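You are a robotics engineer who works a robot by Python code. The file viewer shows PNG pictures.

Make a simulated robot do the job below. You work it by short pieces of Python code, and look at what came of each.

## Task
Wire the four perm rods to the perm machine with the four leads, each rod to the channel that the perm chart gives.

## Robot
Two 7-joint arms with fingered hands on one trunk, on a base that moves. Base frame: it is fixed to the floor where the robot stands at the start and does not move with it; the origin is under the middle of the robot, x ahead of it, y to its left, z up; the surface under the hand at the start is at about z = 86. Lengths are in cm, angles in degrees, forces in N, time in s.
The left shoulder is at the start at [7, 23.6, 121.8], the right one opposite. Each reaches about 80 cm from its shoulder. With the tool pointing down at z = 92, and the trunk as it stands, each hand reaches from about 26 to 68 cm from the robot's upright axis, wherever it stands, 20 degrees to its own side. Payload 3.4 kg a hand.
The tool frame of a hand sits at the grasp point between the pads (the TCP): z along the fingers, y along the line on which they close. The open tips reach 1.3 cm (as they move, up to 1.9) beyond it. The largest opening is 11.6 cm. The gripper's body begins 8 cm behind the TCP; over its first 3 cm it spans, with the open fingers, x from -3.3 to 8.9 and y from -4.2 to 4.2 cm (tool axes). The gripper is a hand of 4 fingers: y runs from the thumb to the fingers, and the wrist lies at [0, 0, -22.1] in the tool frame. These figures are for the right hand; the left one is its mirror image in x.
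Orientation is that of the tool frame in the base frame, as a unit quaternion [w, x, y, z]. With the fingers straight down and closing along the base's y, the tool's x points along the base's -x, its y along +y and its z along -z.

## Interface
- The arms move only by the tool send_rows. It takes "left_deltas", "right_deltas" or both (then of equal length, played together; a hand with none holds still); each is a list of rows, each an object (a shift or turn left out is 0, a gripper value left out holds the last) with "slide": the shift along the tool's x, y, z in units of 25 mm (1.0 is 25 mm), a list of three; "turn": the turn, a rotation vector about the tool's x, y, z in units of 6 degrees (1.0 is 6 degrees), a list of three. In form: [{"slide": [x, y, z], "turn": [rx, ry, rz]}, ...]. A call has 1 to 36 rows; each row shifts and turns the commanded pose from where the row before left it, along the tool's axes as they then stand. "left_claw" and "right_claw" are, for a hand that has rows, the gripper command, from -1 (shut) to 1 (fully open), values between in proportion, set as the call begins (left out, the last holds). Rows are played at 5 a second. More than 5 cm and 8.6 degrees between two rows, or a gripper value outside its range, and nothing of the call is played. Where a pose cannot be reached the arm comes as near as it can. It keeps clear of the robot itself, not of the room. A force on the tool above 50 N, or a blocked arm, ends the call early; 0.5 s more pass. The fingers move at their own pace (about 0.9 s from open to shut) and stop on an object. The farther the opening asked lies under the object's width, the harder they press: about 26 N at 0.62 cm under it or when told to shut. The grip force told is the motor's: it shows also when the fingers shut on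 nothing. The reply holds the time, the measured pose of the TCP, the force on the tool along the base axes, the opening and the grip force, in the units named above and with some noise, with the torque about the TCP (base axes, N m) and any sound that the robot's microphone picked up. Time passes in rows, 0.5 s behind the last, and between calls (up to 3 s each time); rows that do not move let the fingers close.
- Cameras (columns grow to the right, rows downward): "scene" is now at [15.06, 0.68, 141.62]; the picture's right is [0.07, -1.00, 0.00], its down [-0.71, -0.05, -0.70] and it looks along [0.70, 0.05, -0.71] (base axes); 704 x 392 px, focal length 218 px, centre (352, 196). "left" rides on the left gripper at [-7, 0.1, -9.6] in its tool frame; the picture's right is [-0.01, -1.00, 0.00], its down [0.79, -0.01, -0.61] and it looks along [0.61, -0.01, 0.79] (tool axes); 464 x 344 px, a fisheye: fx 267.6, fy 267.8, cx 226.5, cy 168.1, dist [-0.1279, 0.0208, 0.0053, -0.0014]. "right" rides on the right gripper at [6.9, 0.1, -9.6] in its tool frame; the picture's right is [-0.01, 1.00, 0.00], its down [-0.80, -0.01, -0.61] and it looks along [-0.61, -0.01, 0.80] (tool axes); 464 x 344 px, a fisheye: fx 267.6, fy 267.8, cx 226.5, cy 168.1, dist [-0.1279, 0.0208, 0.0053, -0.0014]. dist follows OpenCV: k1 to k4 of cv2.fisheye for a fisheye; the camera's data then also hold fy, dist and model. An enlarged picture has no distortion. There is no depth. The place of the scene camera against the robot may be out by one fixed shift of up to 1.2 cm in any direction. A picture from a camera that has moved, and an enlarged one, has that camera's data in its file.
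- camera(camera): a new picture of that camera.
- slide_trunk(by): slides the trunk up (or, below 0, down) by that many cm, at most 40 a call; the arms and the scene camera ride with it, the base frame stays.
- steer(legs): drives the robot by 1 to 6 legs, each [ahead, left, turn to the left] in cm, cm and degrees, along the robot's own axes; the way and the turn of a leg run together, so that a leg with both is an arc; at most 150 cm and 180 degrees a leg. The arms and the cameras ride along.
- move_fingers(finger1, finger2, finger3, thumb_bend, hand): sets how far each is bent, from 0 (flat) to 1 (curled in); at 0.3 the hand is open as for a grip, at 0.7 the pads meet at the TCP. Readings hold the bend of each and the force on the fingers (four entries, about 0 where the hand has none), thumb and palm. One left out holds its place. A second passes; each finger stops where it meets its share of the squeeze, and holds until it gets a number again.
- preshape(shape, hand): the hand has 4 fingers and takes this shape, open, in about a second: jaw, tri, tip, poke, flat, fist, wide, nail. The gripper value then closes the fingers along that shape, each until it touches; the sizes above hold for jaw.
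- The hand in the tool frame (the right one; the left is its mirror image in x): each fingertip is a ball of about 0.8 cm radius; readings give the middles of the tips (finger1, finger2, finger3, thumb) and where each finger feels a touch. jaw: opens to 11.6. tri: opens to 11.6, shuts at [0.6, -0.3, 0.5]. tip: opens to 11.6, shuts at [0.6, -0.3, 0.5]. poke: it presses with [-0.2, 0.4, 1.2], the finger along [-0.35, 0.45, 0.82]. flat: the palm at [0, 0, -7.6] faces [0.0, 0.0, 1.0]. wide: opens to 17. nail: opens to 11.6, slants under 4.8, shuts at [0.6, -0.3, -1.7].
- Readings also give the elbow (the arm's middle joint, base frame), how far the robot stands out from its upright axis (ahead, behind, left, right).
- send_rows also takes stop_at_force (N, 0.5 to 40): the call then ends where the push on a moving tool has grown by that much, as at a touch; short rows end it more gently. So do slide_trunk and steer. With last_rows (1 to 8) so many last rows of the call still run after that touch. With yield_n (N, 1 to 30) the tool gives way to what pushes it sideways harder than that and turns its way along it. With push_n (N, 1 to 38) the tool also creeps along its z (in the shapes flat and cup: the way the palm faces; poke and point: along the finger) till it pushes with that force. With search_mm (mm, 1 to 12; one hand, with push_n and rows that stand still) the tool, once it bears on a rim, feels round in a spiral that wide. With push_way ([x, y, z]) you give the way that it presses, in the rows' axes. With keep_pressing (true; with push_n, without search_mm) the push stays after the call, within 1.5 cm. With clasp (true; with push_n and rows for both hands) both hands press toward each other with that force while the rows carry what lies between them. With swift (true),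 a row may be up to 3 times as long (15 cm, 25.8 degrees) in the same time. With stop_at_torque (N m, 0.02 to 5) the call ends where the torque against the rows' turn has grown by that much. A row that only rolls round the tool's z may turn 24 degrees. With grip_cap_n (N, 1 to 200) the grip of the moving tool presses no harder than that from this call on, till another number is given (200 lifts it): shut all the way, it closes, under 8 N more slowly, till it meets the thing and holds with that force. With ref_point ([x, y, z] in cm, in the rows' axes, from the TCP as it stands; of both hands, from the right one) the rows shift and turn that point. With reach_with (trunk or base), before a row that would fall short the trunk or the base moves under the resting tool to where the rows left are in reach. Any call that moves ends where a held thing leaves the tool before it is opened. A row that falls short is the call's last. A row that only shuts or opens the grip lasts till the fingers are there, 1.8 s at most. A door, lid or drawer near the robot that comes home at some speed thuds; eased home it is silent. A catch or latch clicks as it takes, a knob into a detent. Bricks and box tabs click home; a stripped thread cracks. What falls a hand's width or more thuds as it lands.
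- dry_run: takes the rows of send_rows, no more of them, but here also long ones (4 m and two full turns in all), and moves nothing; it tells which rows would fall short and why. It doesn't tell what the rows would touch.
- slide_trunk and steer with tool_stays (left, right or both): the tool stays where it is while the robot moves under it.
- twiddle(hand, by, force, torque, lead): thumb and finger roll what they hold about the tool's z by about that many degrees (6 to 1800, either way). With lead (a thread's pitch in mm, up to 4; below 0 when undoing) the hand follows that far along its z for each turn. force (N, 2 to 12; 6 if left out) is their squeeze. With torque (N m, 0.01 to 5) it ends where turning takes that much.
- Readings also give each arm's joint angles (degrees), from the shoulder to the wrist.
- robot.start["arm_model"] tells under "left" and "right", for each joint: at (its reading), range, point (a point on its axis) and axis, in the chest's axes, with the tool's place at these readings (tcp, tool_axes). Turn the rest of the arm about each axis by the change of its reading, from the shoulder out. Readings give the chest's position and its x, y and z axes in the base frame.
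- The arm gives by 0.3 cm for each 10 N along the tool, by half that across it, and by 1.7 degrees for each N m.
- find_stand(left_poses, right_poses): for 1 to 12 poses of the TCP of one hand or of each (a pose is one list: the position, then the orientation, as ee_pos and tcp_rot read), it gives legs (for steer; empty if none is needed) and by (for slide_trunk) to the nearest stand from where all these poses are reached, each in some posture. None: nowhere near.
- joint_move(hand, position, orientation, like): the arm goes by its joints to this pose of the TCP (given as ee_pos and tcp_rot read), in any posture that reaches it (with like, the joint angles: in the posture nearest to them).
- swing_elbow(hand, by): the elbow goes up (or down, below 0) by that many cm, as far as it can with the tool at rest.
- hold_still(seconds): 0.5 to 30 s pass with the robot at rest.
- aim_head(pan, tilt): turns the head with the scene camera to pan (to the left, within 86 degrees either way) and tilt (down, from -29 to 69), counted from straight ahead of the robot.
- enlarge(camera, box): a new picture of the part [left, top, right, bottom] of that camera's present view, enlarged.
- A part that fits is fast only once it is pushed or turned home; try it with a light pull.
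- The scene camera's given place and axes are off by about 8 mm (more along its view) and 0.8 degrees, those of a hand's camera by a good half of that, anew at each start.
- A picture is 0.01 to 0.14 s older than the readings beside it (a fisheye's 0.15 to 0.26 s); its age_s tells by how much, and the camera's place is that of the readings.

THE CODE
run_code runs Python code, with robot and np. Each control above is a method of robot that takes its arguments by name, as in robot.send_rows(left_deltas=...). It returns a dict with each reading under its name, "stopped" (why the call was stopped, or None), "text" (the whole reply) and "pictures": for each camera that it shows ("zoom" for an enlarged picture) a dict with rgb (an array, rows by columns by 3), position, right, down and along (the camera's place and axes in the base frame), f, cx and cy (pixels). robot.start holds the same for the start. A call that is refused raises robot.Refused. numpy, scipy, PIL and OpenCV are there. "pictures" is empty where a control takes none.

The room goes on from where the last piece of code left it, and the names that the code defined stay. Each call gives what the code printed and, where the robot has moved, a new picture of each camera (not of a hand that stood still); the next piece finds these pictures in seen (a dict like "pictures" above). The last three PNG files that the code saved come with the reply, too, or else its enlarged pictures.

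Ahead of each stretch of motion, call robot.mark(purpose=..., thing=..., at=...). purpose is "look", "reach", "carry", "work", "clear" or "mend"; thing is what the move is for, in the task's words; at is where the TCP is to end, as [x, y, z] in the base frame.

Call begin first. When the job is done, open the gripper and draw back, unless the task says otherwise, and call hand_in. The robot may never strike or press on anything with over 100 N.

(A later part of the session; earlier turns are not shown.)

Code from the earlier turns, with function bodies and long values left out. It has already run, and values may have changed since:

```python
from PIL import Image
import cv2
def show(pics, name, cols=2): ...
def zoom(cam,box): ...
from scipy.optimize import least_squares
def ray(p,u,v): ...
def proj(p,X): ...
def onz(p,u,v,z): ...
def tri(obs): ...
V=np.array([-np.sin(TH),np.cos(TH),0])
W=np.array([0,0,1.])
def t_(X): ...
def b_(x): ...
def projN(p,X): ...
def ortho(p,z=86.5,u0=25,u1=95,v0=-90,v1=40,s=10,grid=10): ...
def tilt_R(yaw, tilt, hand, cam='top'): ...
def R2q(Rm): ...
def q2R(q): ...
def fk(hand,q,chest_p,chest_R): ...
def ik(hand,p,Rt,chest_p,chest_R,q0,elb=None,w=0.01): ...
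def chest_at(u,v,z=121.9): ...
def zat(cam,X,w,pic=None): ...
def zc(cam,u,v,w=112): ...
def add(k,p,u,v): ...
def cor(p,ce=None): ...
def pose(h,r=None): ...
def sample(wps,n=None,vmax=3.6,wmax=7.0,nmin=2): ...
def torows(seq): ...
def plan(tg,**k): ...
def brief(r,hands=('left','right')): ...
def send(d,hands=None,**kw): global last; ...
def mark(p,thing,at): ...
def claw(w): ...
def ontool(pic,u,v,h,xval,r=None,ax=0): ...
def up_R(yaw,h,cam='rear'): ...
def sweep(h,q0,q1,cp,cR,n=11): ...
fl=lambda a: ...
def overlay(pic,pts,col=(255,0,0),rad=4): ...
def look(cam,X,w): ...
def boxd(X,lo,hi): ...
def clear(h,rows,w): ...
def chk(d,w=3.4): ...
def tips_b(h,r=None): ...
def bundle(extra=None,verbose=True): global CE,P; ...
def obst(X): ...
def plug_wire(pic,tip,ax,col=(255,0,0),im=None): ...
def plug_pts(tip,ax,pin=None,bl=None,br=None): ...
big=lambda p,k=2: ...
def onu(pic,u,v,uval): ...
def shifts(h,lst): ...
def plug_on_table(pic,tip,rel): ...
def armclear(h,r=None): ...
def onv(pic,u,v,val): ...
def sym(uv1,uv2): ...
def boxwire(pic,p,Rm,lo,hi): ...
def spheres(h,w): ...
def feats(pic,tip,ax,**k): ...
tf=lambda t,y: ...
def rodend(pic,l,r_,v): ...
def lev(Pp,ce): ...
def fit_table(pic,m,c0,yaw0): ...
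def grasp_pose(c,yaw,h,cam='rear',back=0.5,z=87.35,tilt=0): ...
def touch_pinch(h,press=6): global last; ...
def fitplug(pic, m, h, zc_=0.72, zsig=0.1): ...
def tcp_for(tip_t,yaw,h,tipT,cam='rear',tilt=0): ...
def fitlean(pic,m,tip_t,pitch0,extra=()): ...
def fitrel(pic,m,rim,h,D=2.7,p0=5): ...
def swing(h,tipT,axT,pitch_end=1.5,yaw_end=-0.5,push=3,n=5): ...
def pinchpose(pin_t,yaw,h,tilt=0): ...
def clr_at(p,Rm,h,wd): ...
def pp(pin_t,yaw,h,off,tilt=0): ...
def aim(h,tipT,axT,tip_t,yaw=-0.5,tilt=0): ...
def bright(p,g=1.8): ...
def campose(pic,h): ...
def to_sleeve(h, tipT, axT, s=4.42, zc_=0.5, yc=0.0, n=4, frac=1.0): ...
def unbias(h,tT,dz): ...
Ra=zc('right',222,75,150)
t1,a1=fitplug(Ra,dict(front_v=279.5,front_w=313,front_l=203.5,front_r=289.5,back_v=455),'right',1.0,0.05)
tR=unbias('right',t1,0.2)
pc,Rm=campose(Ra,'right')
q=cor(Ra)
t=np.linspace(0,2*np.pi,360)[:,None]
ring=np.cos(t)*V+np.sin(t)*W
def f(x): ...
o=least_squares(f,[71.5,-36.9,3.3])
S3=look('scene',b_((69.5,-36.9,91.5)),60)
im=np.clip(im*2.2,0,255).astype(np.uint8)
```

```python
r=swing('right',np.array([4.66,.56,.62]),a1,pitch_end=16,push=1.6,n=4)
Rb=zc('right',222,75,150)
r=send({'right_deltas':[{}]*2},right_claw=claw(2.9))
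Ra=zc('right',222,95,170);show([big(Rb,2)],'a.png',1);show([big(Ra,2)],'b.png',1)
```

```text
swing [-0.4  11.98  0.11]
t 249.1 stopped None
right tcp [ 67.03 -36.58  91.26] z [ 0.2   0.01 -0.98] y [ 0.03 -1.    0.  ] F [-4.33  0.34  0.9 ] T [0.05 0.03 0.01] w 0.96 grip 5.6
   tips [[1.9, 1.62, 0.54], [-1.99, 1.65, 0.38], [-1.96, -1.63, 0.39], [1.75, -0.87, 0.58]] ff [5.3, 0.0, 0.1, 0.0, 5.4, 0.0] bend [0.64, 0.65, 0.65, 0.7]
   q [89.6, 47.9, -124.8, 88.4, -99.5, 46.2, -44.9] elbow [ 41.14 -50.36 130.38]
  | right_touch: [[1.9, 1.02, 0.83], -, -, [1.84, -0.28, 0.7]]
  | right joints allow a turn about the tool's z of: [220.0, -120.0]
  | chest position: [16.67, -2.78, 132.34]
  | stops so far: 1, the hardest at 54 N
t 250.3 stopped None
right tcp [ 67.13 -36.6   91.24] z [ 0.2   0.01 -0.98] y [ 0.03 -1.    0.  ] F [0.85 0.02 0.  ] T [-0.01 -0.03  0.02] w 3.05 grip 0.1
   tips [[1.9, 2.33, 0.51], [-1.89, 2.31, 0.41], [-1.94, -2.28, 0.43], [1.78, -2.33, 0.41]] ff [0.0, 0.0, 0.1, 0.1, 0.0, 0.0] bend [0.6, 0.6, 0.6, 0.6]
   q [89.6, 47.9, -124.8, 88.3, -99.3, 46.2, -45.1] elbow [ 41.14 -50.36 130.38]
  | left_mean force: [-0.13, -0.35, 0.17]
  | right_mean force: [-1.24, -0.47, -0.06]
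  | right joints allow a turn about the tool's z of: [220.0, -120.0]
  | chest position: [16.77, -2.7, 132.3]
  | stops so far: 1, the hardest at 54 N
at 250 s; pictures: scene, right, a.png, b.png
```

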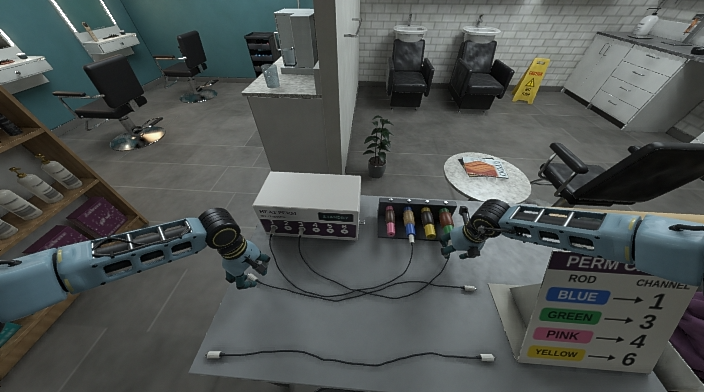

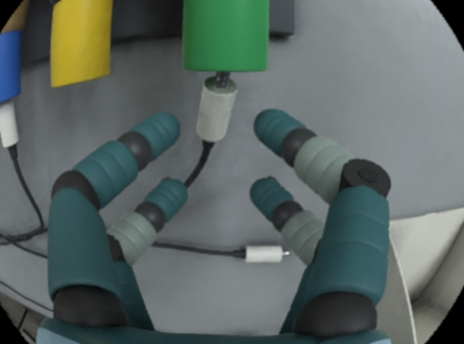

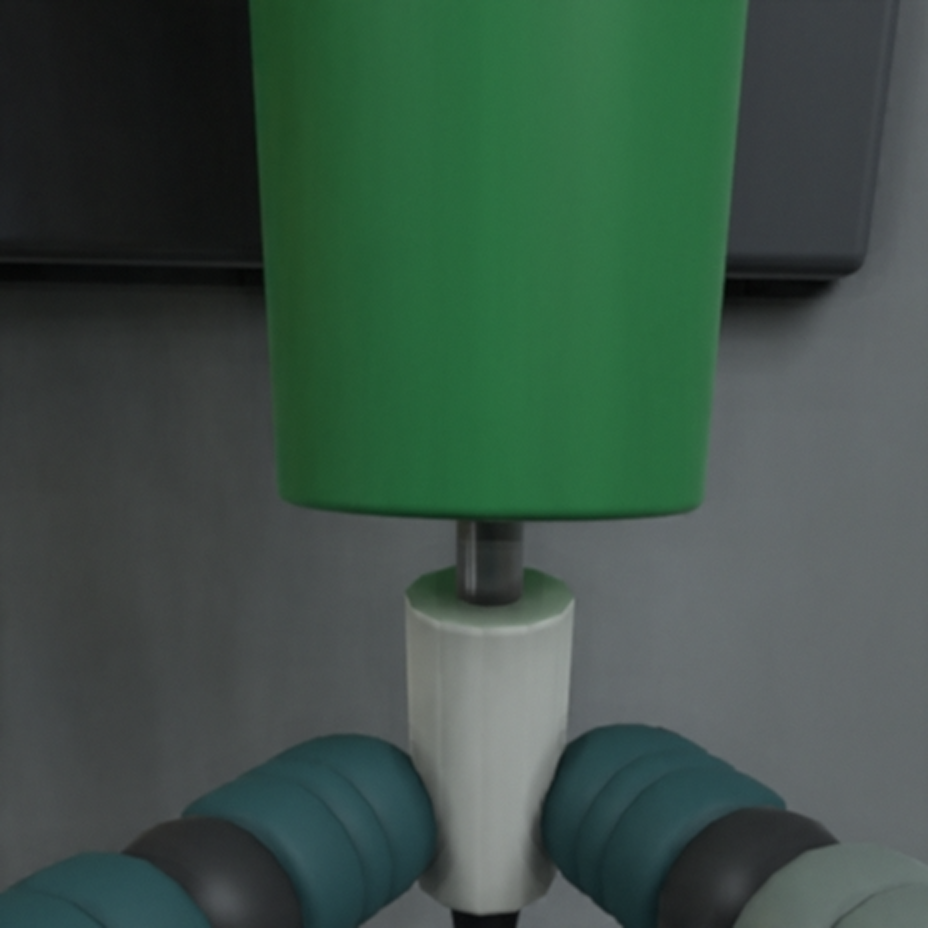

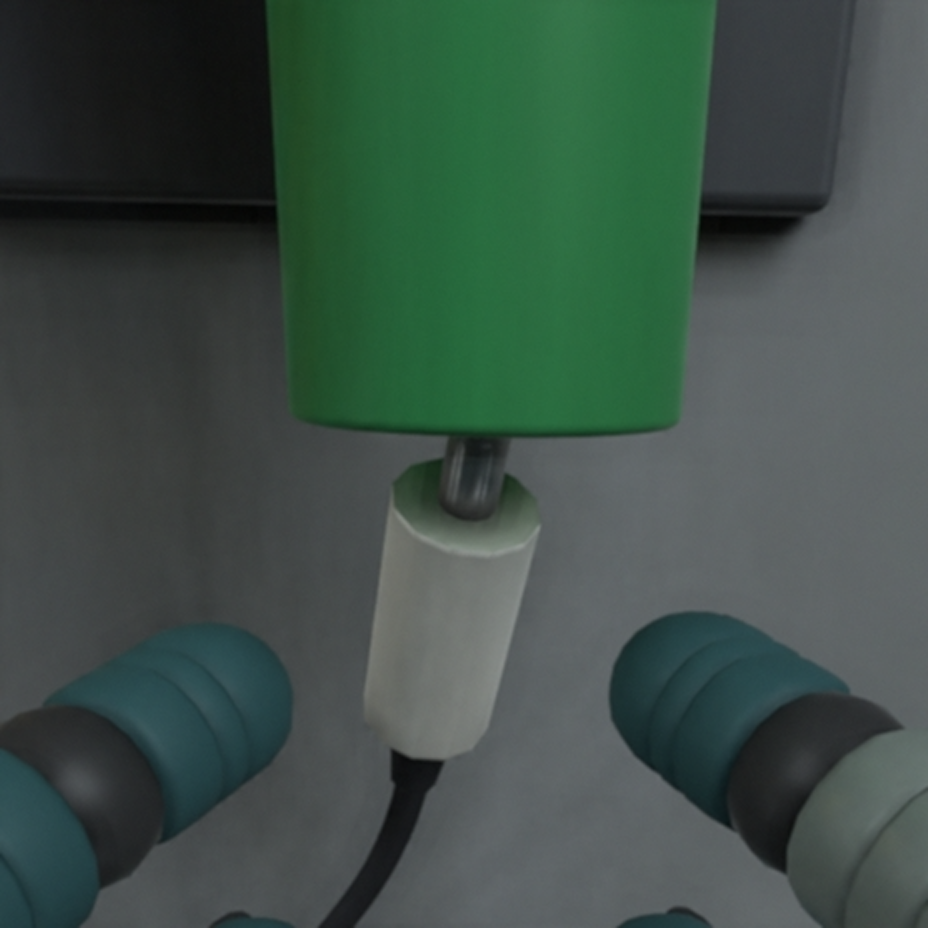

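```python
Ra=zc('right',222,95,170);show([big(Ra,2)],'b.png',1)
S3=look('scene',b_((68,-36.5,90)),60);show([big(bright(S3,1.5),2)],'a.png',1)
```

```text
at 250 s; pictures: b.png, a.png
```

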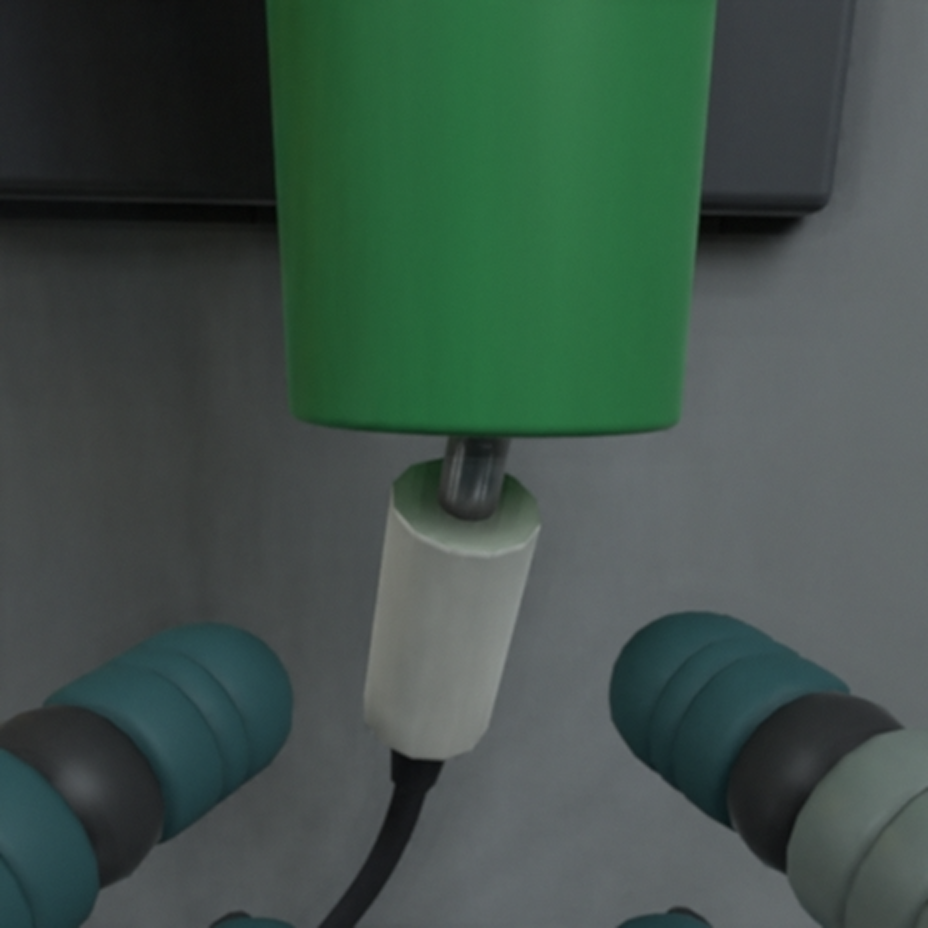

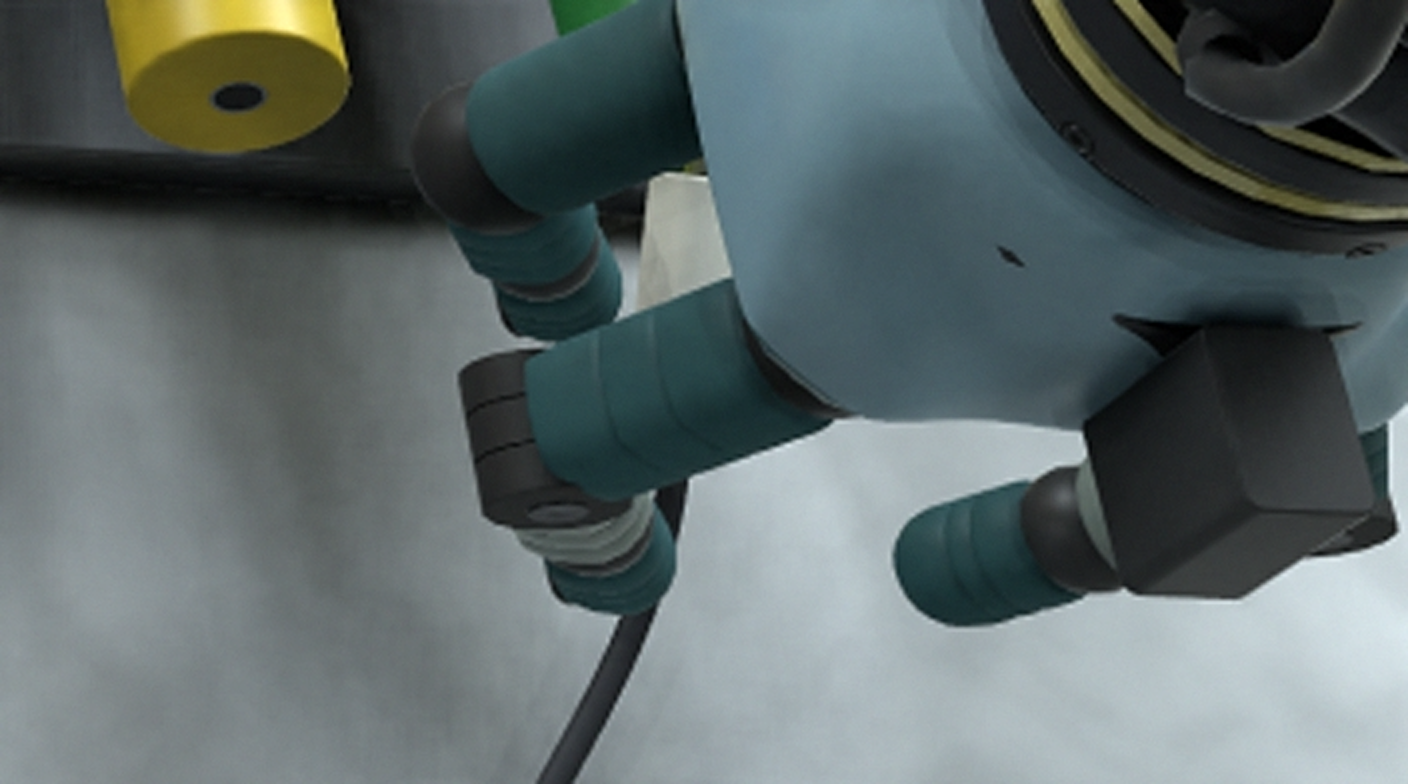

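```python
def fittool(pic,m,h,tip0,ax0,sig=(.12,.12,.08),k=0.98):
    pc,Rm=campose(pic,h);cam=np.array([6.9,.1,-9.6]) if h=='right' else np.array([-7,.1,-9.6])
    def mk(x): return x[:3],np.array([np.cos(x[3])*np.cos(x[4]),np.cos(x[3])*np.sin(x[4]),-np.sin(x[3])])
    def f(x):
        tp,ax=mk(x);tp2=cam+(tp-cam)/k   # model is 2 % large: put it that much farther
        F=feats(pic,pc+Rm@tp2,Rm@ax)
        return np.array([(F[q]-m[q])/1.2 for q in m]+list((tp-tip0)/np.array(sig)))
    o=least_squares(f,[*tip0,np.arcsin(-ax0[2]),np.arctan2(ax0[1],ax0[0])]);tp,ax=mk(o.x);A=t_(Rm@ax)
    print('tipT',tp,'axT',ax,'world pitch %.1f yaw %.1f'%(np.degrees(np.arcsin(A[2])),np.degrees(np.arctan2(A[1],A[0]))),'res',o.fun.round(1))
    print('  tip',t_(pc+Rm@tp),'sleeve in tool',tp-4.3*ax,'sleeve',t_(pc+Rm@(tp-4.3*ax)))
    im=plug_wire(pic,pc+Rm@(cam+(tp-cam)/k),Rm@ax,im=bright(pic,1.3)['rgb']);show([big(dict(pic,rgb=im),2)],'fit.png',1)
    return tp,ax
m=dict(front_v=229,front_w=278,front_l=195.5,front_r=271,back_v=380,back_l=181.5,back_r=245,rel_v=397,rel_u=207)
tT,aT=fittool(Ra,m,'right',np.array([4.56,.52,.62]),np.array([.93,.15,-.3]))
tT2,aT2=fittool(Ra,m,'right',np.array([4.56,.52,.62]),np.array([.93,.15,-.3]),sig=(1,1,1))
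```

```text
tipT [4.41 0.48 0.6 ] axT [ 0.94  0.19 -0.28] world pitch 27.6 yaw -10.9 res [-0.1 -0.5  0.1  0.   1.3  0.1 -0.8 -0.9  0.5 -1.2 -0.3 -0.2]
  tip [ 71.61 -36.83  91.6 ] sleeve in tool [ 0.37 -0.34  1.81] sleeve [ 67.87 -36.1   89.6 ]
tipT [4.41 0.48 0.61] axT [ 0.94  0.19 -0.28] world pitch 27.7 yaw -10.9 res [ 0.  -0.4  0.1 -0.   1.3  0.1 -0.8 -0.9  0.5 -0.2 -0.  -0. ]
  tip [ 71.6  -36.83  91.59] sleeve in tool [ 0.36 -0.34  1.82] sleeve [ 67.87 -36.1   89.59]
at 250 s; pictures: fit.png
```

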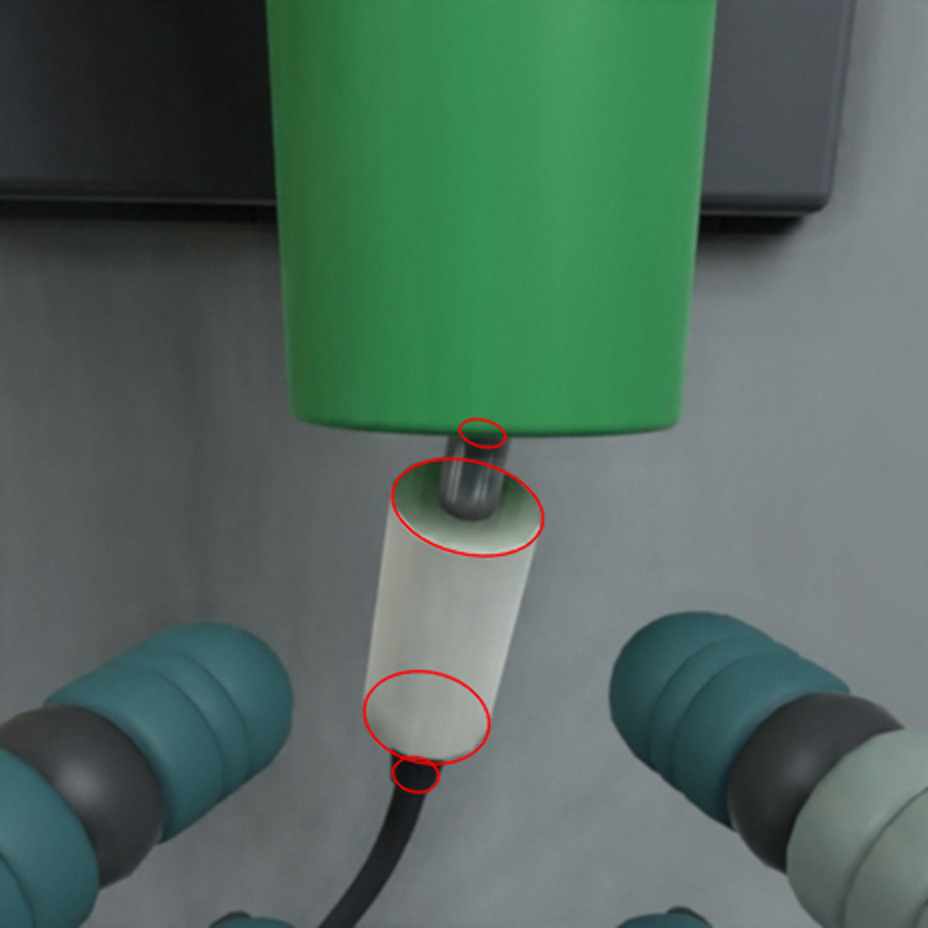

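```python
def to_sleeve2(h,tipT,axT,s=4.38,zc_=0.5,yc=0.0,dyaw=0,dpitch=0,n=5):
    p,Rm=pose(h);A=t_(Rm@axT);yaw=np.degrees(np.arctan2(A[1],A[0]))+dyaw;pit=np.degrees(np.arcsin(A[2]))+dpitch
    R2=tilt_R(yaw,pit,h,'under' if h=='left' else 'top');p2=p+Rm@(tipT-axT*s)-R2@np.array([1.9,yc,zc_])
    print('to',t_(p2),'yaw %.1f tilt %.1f'%(yaw,pit));return plan({h:[(p2,R2)]},n=n),p2,R2
d,at,R2=to_sleeve2('right',tT,aT,dyaw=-3.5,dpitch=-2,zc_=0.5)
chk(d,3.0);print(clr_at(at,R2,'right',3.0))
mark('reach','lead plug sleeve at the green rod',at)
p_prev,R_prev=pose('right')
r=send(d);armclear('right')
tP=R2.T@(p_prev+R_prev@tT-at);aP=R2.T@R_prev@aT;print('predicted',tP,aP)
Ra=zc('right',218,85,170);show([big(Ra,2)],'b.png',1)
```

```text
to [ 65.9  -35.75  89.13] yaw -14.4 tilt 25.6
right 5 rows; clearance {'rods': (1.8, 'tip', 0), 'chart': (8.0, 'wrist', 1), 'table': (1.1, 'tip', 4)}
every row is in reach
{'pink': (np.float64(11.47), 'knuckle'), 'blue': (np.float64(5.55), 'knuckle'), 'yellow': (np.float64(2.78), 'mid'), 'green': (np.float64(2.82), 'tip')}
t 251.8 stopped None
right tcp [ 65.94 -35.81  89.19] z [ 0.43 -0.11 -0.9 ] y [-0.25 -0.97  0.  ] F [-0.14 -1.01  0.6 ] T [0.02 0.   0.04] w 2.99 grip 0.1
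   tips [[1.9, 2.33, 0.51], [-1.89, 2.31, 0.41], [-1.94, -2.28, 0.43], [1.78, -2.33, 0.41]] ff [0.1, 0.0, 0.0, 0.0, 0.0, 0.0] bend [0.6, 0.6, 0.6, 0.6]
   q [80.4, 50.4, -121.2, 99.0, -138.1, 48.7, 0.8] elbow [ 40.11 -51.19 127.96]
  | right joints allow a turn about the tool's z of: [190.0, -190.0]
  | chest position: [16.73, -2.66, 132.52]
  | stops so far: 1, the hardest at 54 N
forearm axis to chart 9.1
predicted [ 6.27 -0.24  0.34] [ 1.   -0.05 -0.04]
at 252 s; pictures: scene, right, b.png
```

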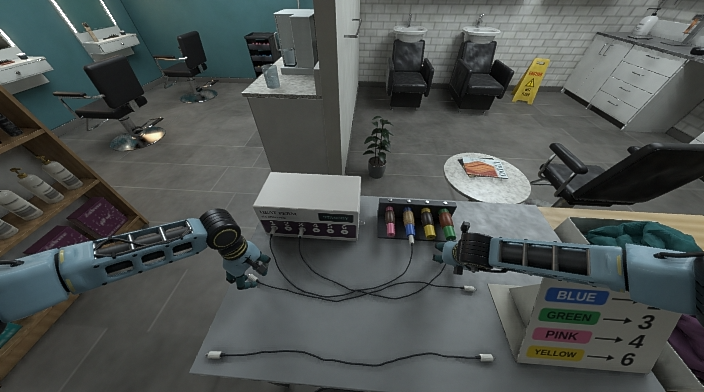

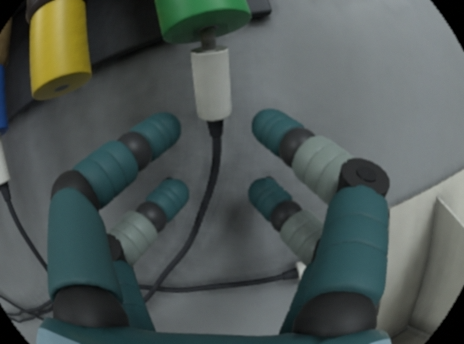

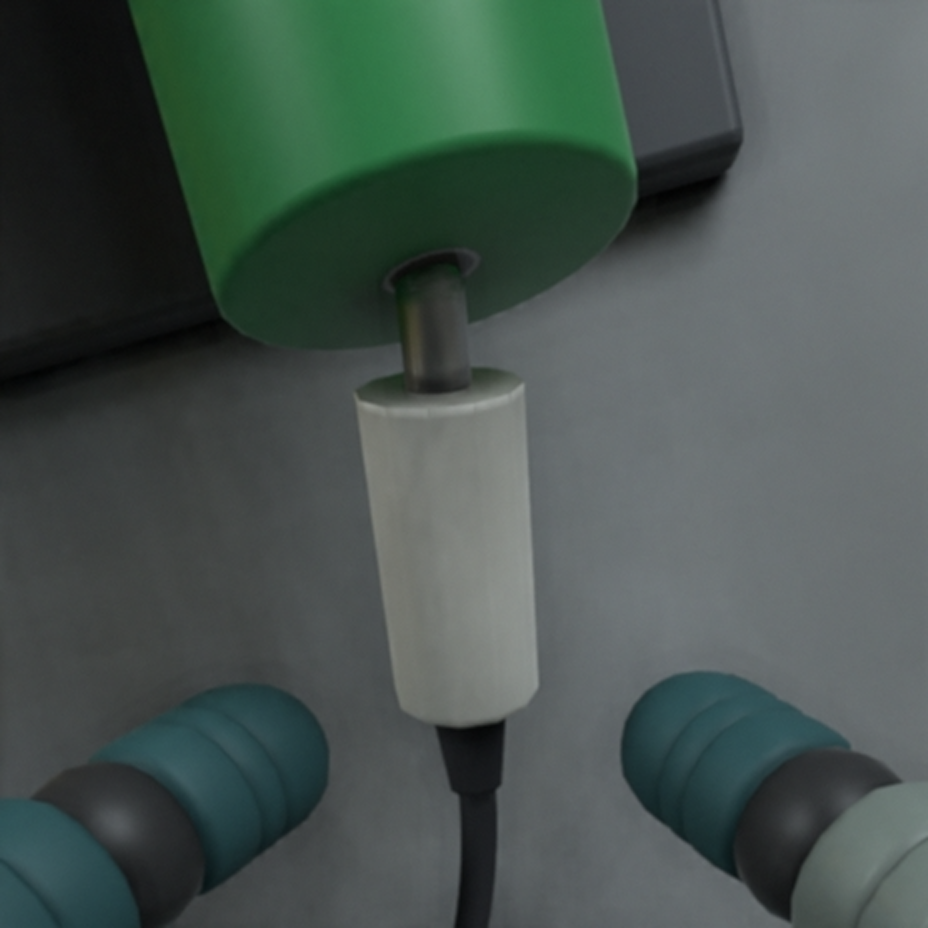

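```python
m=dict(front_v=183,front_w=207.5,front_l=177.5,front_r=262.5,back_v=364,back_l=199,back_r=269.5,rel_v=398.5,rel_u=238)
tT,aT=fittool(Ra,m,'right',tP,aP,sig=(.15,.15,.12))
_=fittool(Ra,m,'right',tP,aP,sig=(1,1,1))
```

```text
tipT [ 6.09 -0.11  0.29] axT [ 1.   -0.04 -0.04] world pitch 28.6 yaw -11.6 res [ 0.4 -0.6  0.  -0.2  0.9 -0.2 -0.1 -0.9  0.3 -1.2  0.8 -0.4]
  tip [ 71.33 -36.93  91.6 ] sleeve in tool [1.8  0.07 0.48] sleeve [ 67.63 -36.17  89.54]
tipT [ 6.1  -0.11  0.27] axT [ 1.   -0.04 -0.05] world pitch 28.8 yaw -11.7 res [ 0.3 -0.5  0.  -0.   1.1 -0.2 -0.1 -0.9  0.2 -0.2  0.1 -0.1]
  tip [ 71.32 -36.93  91.61] sleeve in tool [1.8  0.07 0.47] sleeve [ 67.63 -36.17  89.54]
at 252 s; pictures: fit.png
```

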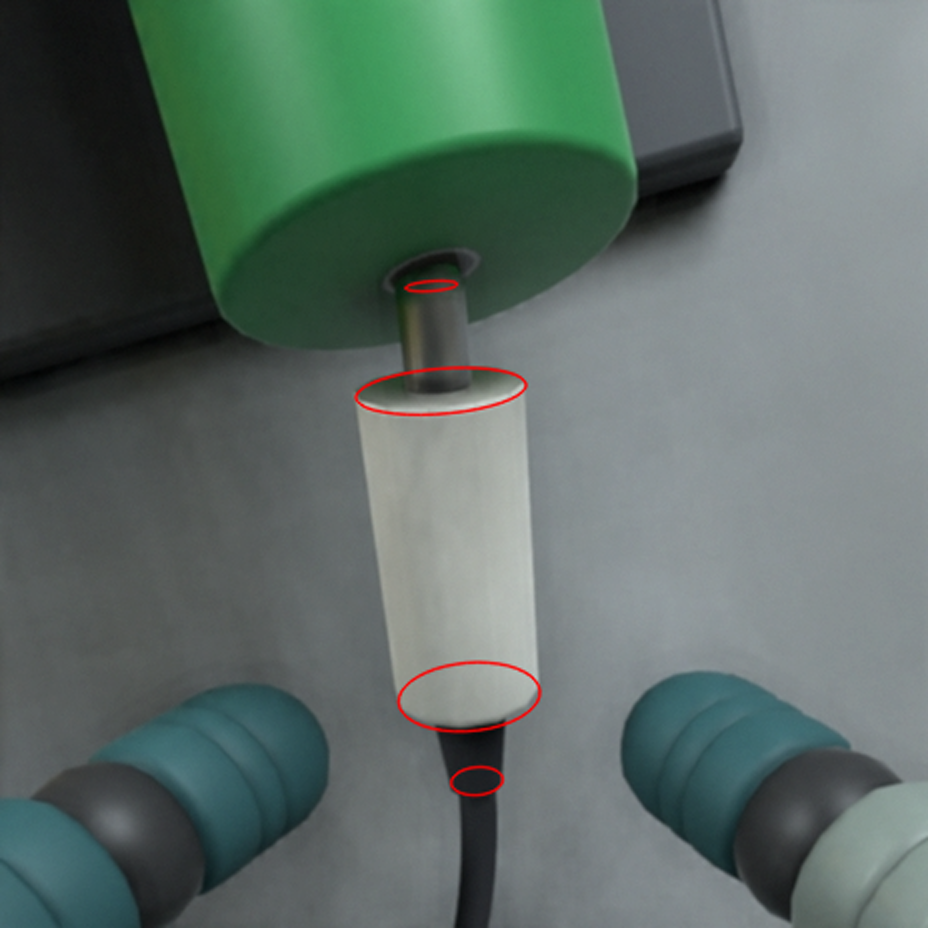

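```python
last=r=robot.move_fingers(finger1=0.725,thumb_bend=0.715,hand='right');brief(r,['right'])
Ra=zc('right',218,85,170);show([big(Ra,2)],'b.png',1)
```

```text
t 253.1 stopped None
right tcp [ 65.9  -35.63  89.32] z [ 0.43 -0.11 -0.9 ] y [-0.25 -0.97  0.  ] F [-0.23  1.46 -1.3 ] T [-0.01  0.04  0.11] w 0.21 grip 8.5
   tips [[1.88, 1.0, 0.44], [-1.89, 2.31, 0.41], [-1.94, -2.28, 0.43], [1.89, -0.57, 0.57]] ff [8.0, 0.1, 0.0, 0.0, 9.3, 0.0] bend [0.68, 0.6, 0.6, 0.7]
   q [80.4, 50.4, -121.3, 99.0, -138.1, 48.6, 0.7] elbow [ 40.11 -51.19 127.96]
  | left_mean force: [0.0, -0.11, -0.26]
  | right_mean force: [-0.94, -0.04, 0.06]
  | right_touch: [[1.88, 0.48, 0.78], -, -, [2.02, -0.28, 0.68]]
  | chest position: [16.69, -2.64, 132.52]
  | stops so far: 1, the hardest at 54 N
at 253 s; pictures: scene, right, b.png
```

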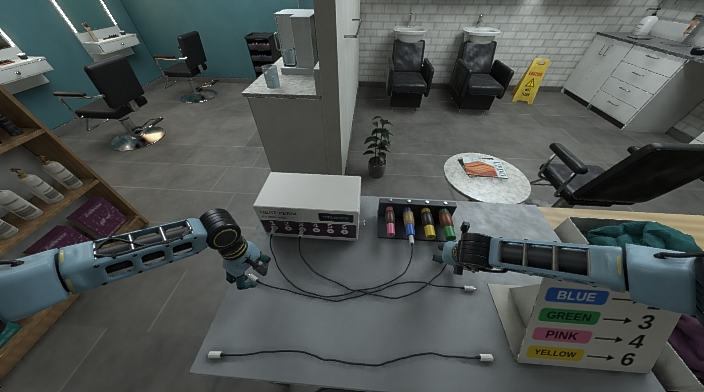

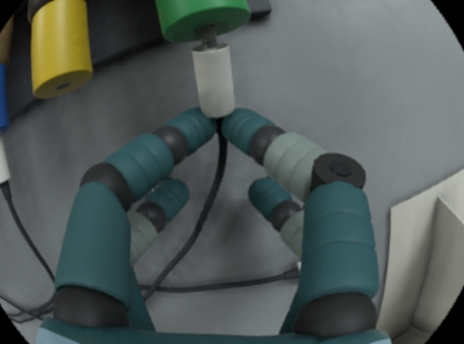

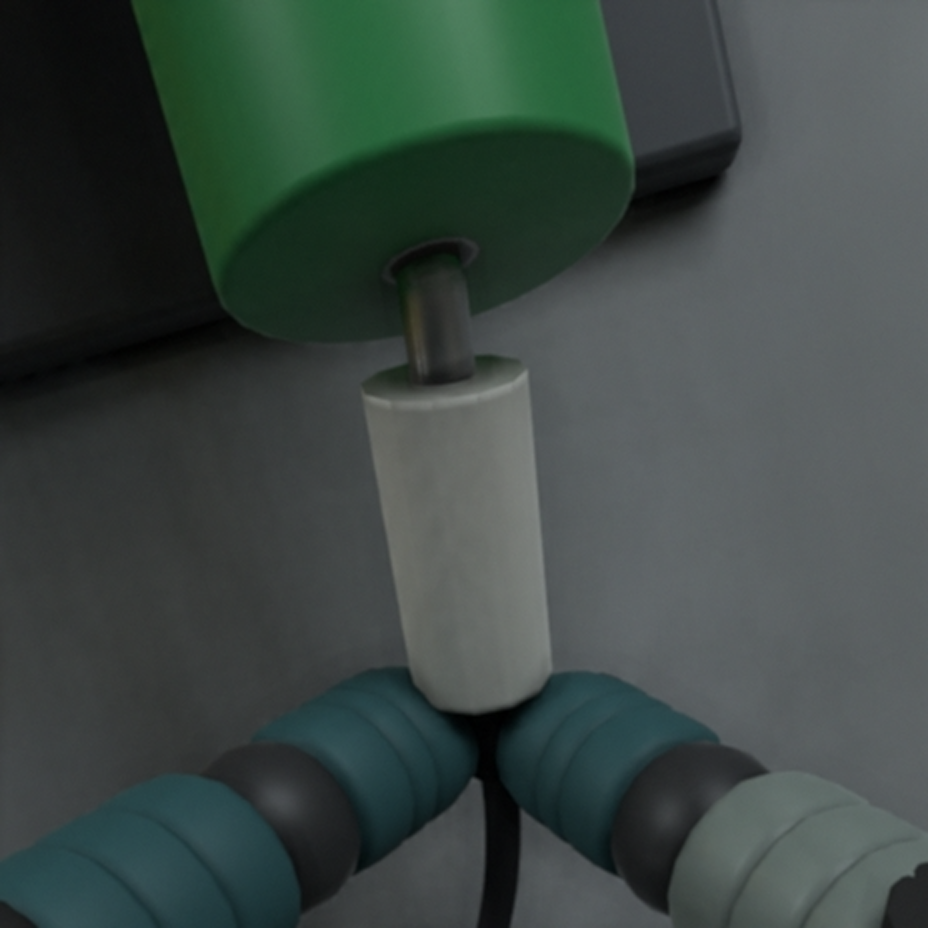

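```python
Ra=zc('right',218,105,120)
show([big(bright(Ra,1.6),2)],'b.png',1)
Rc=zc('right',218,85,170)
m=dict(front_v=177.5,front_w=202,front_l=181,front_r=264.5,back_v=357,back_l=206,back_r=276)
tT2,aT2=fittool(Rc,m,'right',tT+np.array([.1,0,0]),aT,sig=(.15,.15,.12))
```

```text
tipT [ 6.14 -0.1   0.4 ] axT [ 0.99 -0.07 -0.07] world pitch 30.0 yaw -9.3 res [-0.6  0.1 -0.1  0.1  0.6  0.1 -0.2 -0.4  0.1  0.9]
  tip [ 71.39 -36.93  91.51] sleeve in tool [1.86 0.22 0.69] sleeve [ 67.71 -36.32  89.36]
at 253 s; pictures: b.png, fit.png
```

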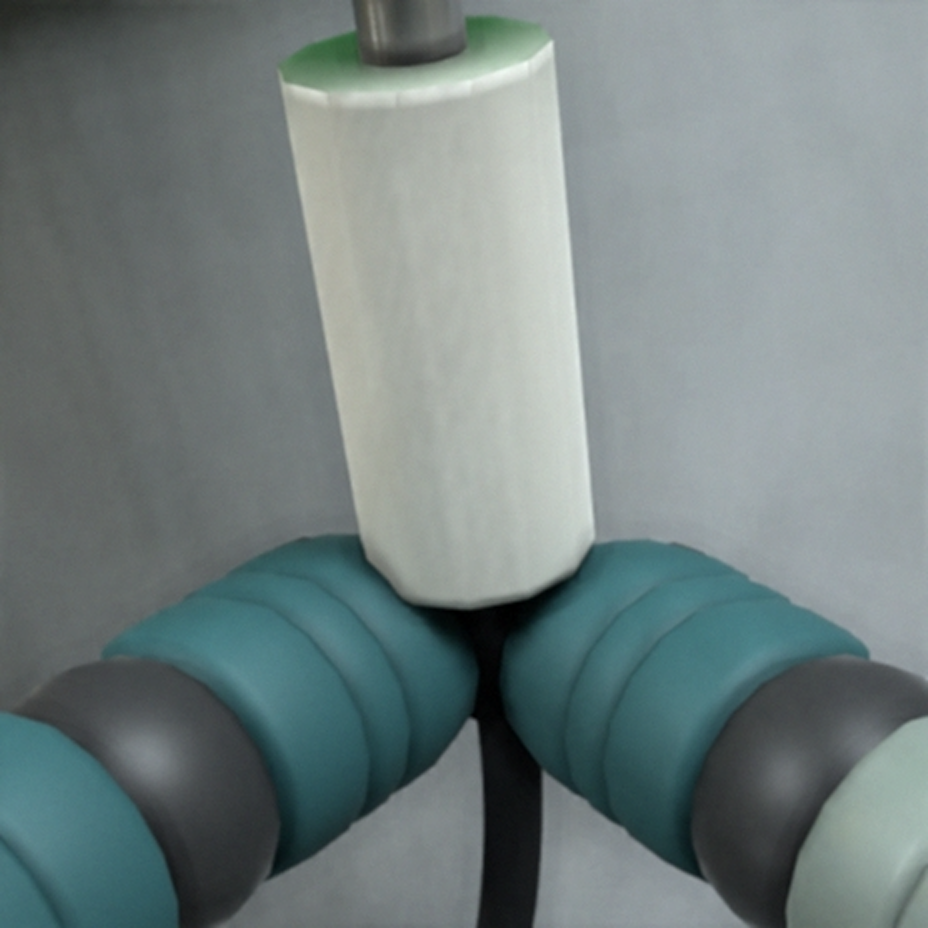

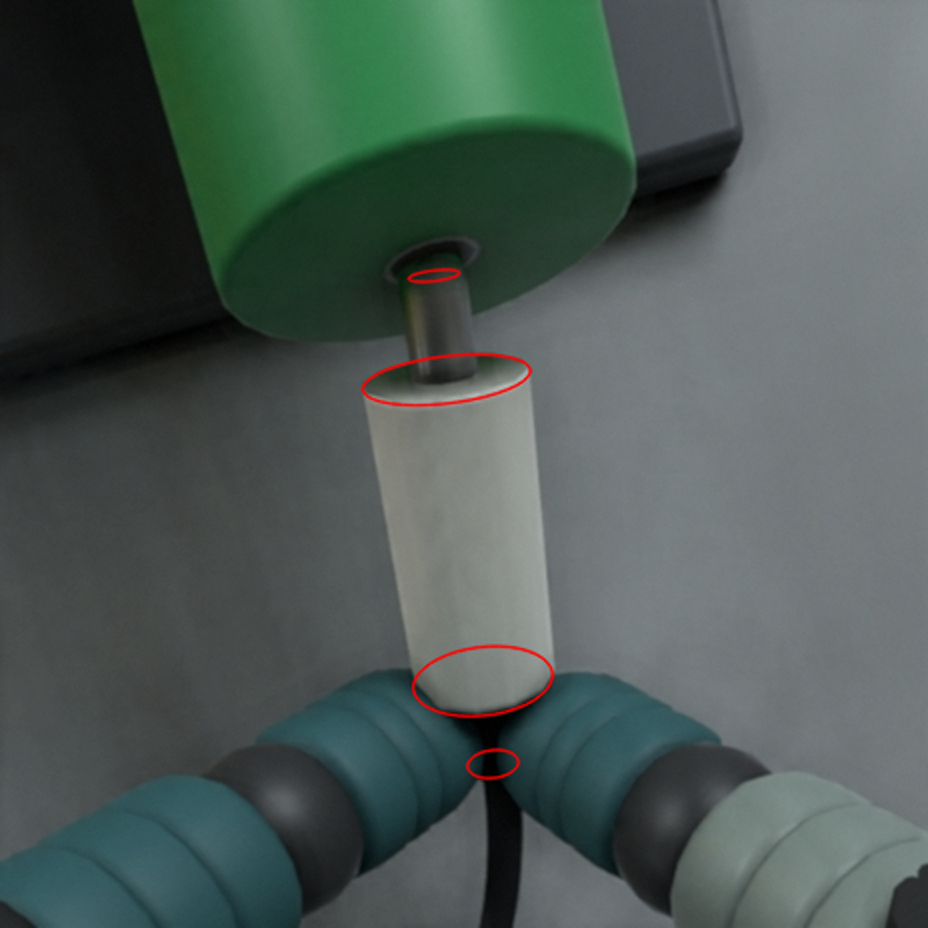

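```python
mark('mend','lead plug sleeve at the green rod',pose('right')[0]+pose('right')[1]@np.array([-.15,.08,.3]))
r=send({'right_deltas':[{},{},{'slide':fl(np.array([-.08,.04,.15])/2.5)},{'slide':fl(np.array([-.07,.04,.15])/2.5)}]},right_claw=claw(3.0))
Rc=zc('right',218,85,170);show([big(Rc,2)],'b.png',1)
```

```text
t 254.8 stopped None
right tcp [ 65.78 -35.82  88.91] z [ 0.43 -0.11 -0.9 ] y [-0.25 -0.97  0.  ] F [-0.63  0.32 -0.2 ] T [0.02 0.   0.04] w 3.16 grip 0.0
   tips [[1.85, 2.32, 0.46], [-1.89, 2.31, 0.41], [-1.94, -2.28, 0.43], [1.9, -2.26, 0.34]] ff [0.0, 0.0, 0.1, 0.1, 0.0, 0.1] bend [0.59, 0.6, 0.6, 0.59]
   q [79.9, 50.3, -121.3, 98.5, -138.5, 48.3, 0.9] elbow [ 40.43 -51.1  127.72]
  | right joints allow a turn about the tool's z of: [190.0, -190.0]
  | chest position: [16.73, -2.66, 132.52]
  | stops so far: 1, the hardest at 54 N
at 255 s; pictures: scene, right, b.png
```

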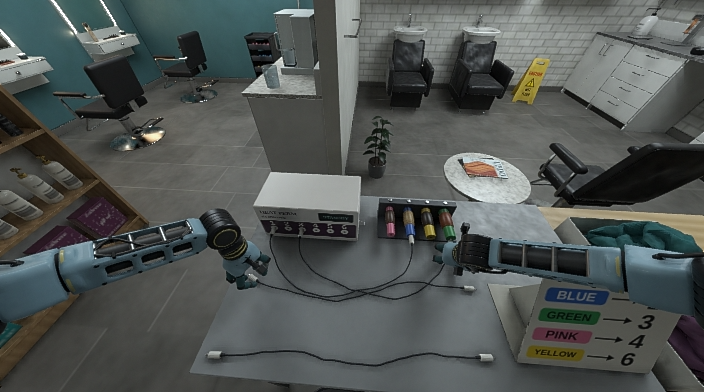

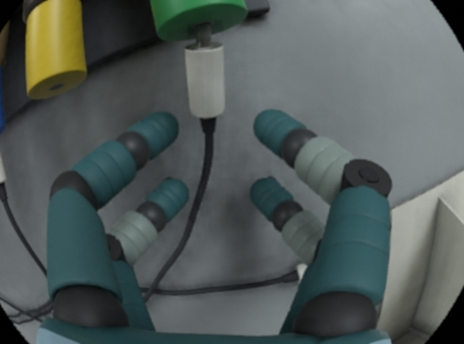

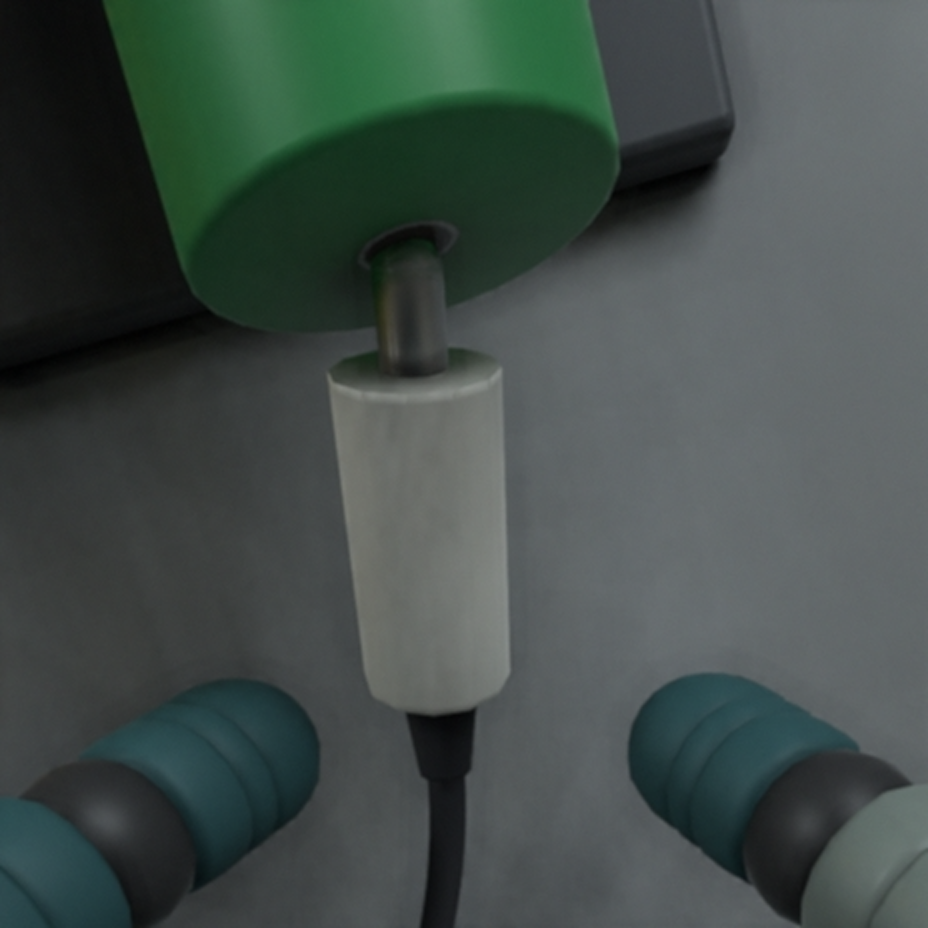

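```python
Rc=zc('right',218,85,170)
m=dict(front_v=174,front_w=199,front_l=164,front_r=251,back_v=357.5,back_l=185,back_r=255.5,rel_v=391,rel_u=222)
tT,aT=fittool(Rc,m,'right',np.array([6.25,-.2,0.0]),aT,sig=(.3,.3,.2))
```

```text
tipT [ 6.25 -0.28  0.19] axT [ 1.   -0.01 -0.08] world pitch 30.6 yaw -13.6 res [-0.2 -0.1  0.3 -0.1  0.9 -0.9 -0.2 -0.6  0.9  0.  -0.3  0.9]
  tip [ 71.41 -36.9   91.46] sleeve in tool [ 1.96 -0.24  0.52] sleeve [ 67.81 -36.03  89.27]
at 255 s; pictures: fit.png
```

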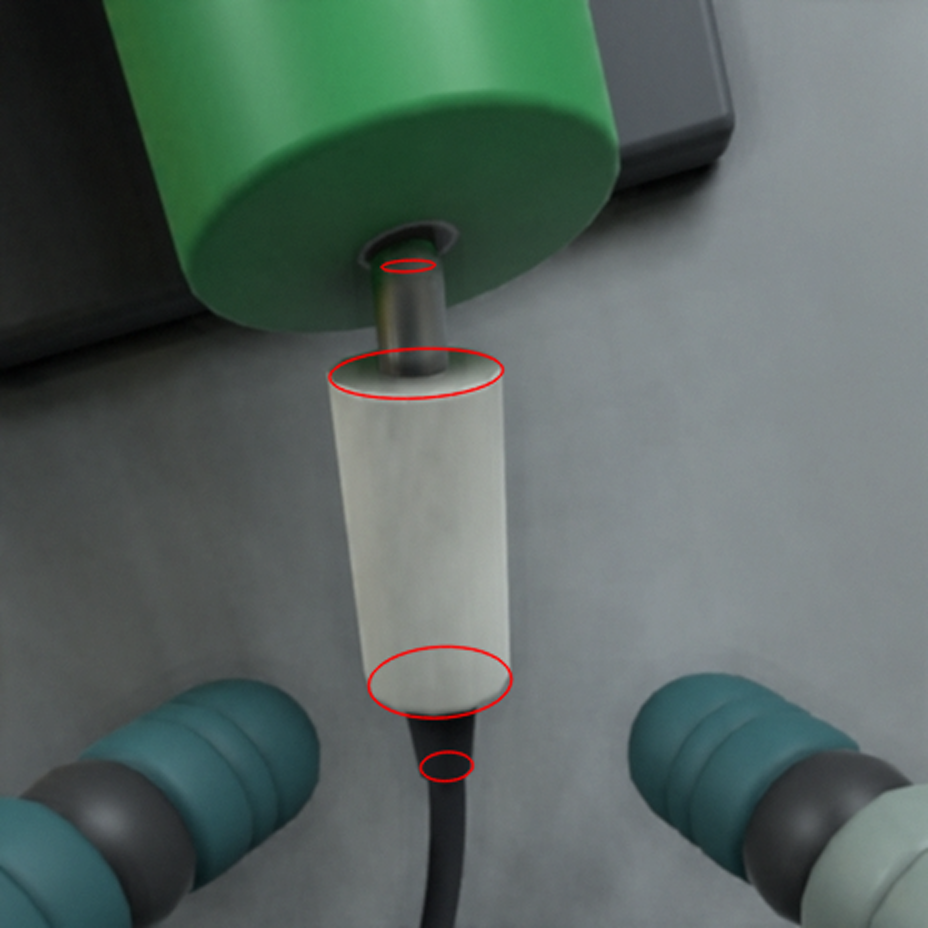

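```python
r=send({'right_deltas':[{'slide':fl(np.array([0,-.1,.11])/2.5)}]*2})
last=r=robot.move_fingers(finger1=0.69,thumb_bend=0.69,hand='right');brief(r,['right'])
Rc=zc('right',218,85,170);show([big(Rc,2)],'b.png',1)
```

```text
t 255.5 stopped None
right tcp [ 65.99 -35.71  88.72] z [ 0.43 -0.11 -0.9 ] y [-0.25 -0.97  0.  ] F [ 1.1  -0.49  0.4 ] T [ 0.    0.   -0.01] w 3.16 grip 0.1
   tips [[1.85, 2.32, 0.46], [-1.89, 2.31, 0.41], [-1.94, -2.28, 0.43], [1.9, -2.26, 0.34]] ff [0.1, 0.0, 0.0, 0.0, 0.1, 0.0] bend [0.59, 0.6, 0.6, 0.59]
   q [79.6, 49.7, -121.2, 97.8, -138.5, 48.1, 1.1] elbow [ 40.66 -50.88 127.75]
  | right joints allow a turn about the tool's z of: [190.0, -190.0]
  | chest position: [16.74, -2.65, 132.52]
  | stops so far: 1, the hardest at 54 N
t 256.9 stopped None
right tcp [ 65.97 -35.71  88.71] z [ 0.43 -0.11 -0.9 ] y [-0.25 -0.97  0.  ] F [ 0.57 -0.2   0.3 ] T [-0.02 -0.02 -0.02] w 0.44 grip 1.2
   tips [[1.89, 0.87, 0.38], [-1.89, 2.31, 0.41], [-1.94, -2.28, 0.43], [1.79, -0.97, 0.57]] ff [1.0, 0.0, 0.0, 0.0, 0.8, 0.0] bend [0.69, 0.6, 0.6, 0.69]
   q [79.6, 49.7, -121.2, 97.8, -138.5, 48.1, 1.1] elbow [ 40.66 -50.88 127.75]
  | left_mean force: [-0.15, -0.02, -0.16]
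  | right_mean force: [-0.12, 0.03, 0.26]
  | right_touch: [[1.91, 0.15, 0.19], -, -, [1.9, -0.39, 0.28]]
  | chest position: [16.73, -2.65, 132.52]
  | stops so far: 1, the hardest at 54 N
at 257 s; pictures: scene, right, b.png
```

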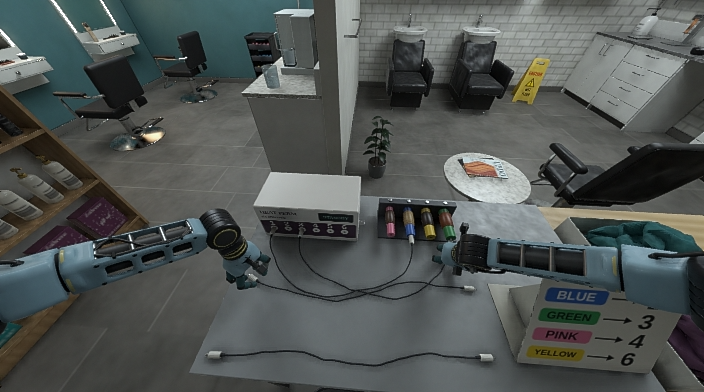

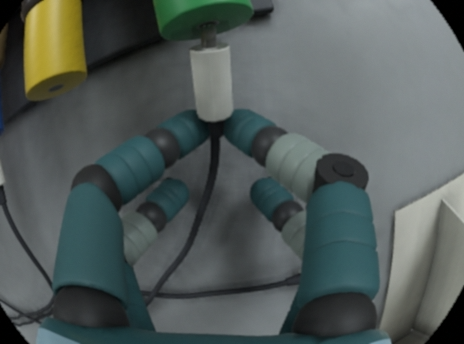

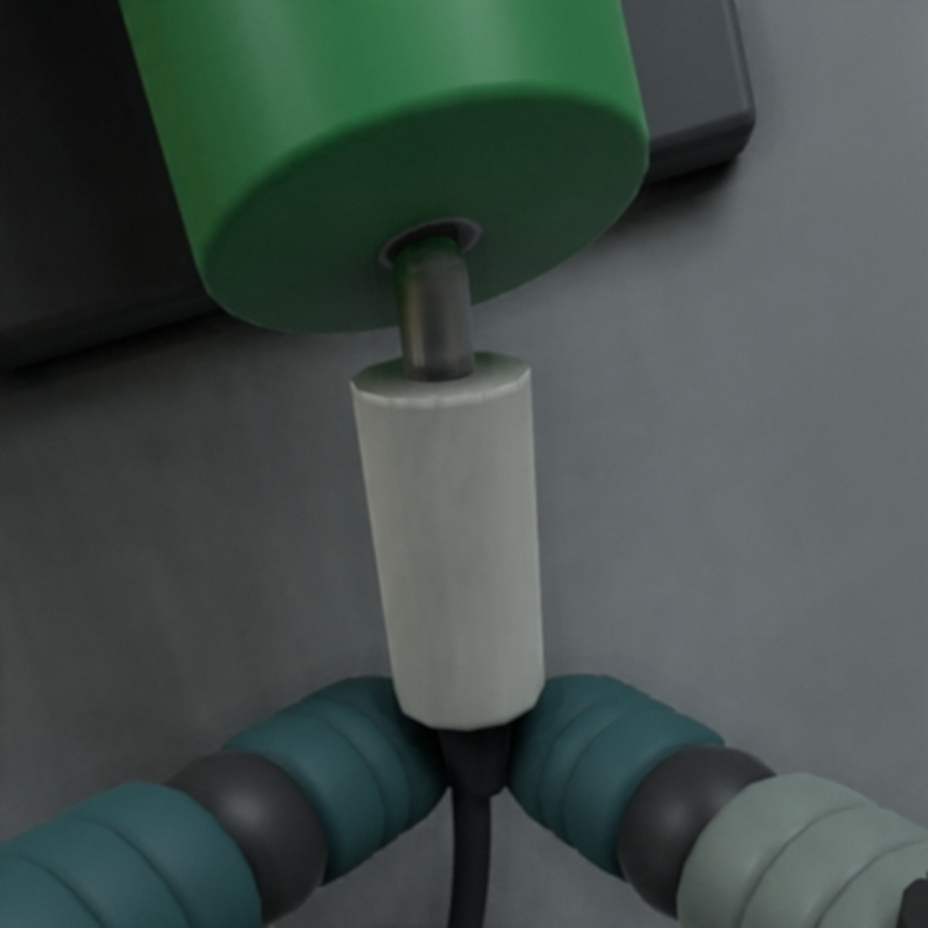

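```python
last=r=robot.move_fingers(finger1=0.72,thumb_bend=0.71,hand='right');brief(r,['right'])
Rc=zc('right',218,85,170);show([big(Rc,2)],'b.png',1)
```

```text
t 258.2 stopped None
right tcp [ 65.98 -35.7   88.71] z [ 0.43 -0.11 -0.9 ] y [-0.25 -0.97  0.  ] F [ 0.76 -0.26  1.1 ] T [ 0.03  0.01 -0.04] w 0.02 grip 0.2
   tips [[1.91, 0.65, 0.3], [-1.89, 2.31, 0.41], [-1.94, -2.28, 0.43], [1.88, -0.67, 0.3]] ff [0.0, 0.0, 0.1, 0.0, 0.0, 0.0] bend [0.71, 0.6, 0.6, 0.73]
   q [79.6, 49.7, -121.2, 97.8, -138.5, 48.1, 1.1] elbow [ 40.66 -50.88 127.75]
  | left_mean force: [0.16, 0.1, -0.07]
  | right_mean force: [-0.03, 0.3, -0.21]
  | chest position: [16.73, -2.65, 132.52]
  | stops so far: 1, the hardest at 54 N
at 258 s; pictures: scene, right, b.png
```

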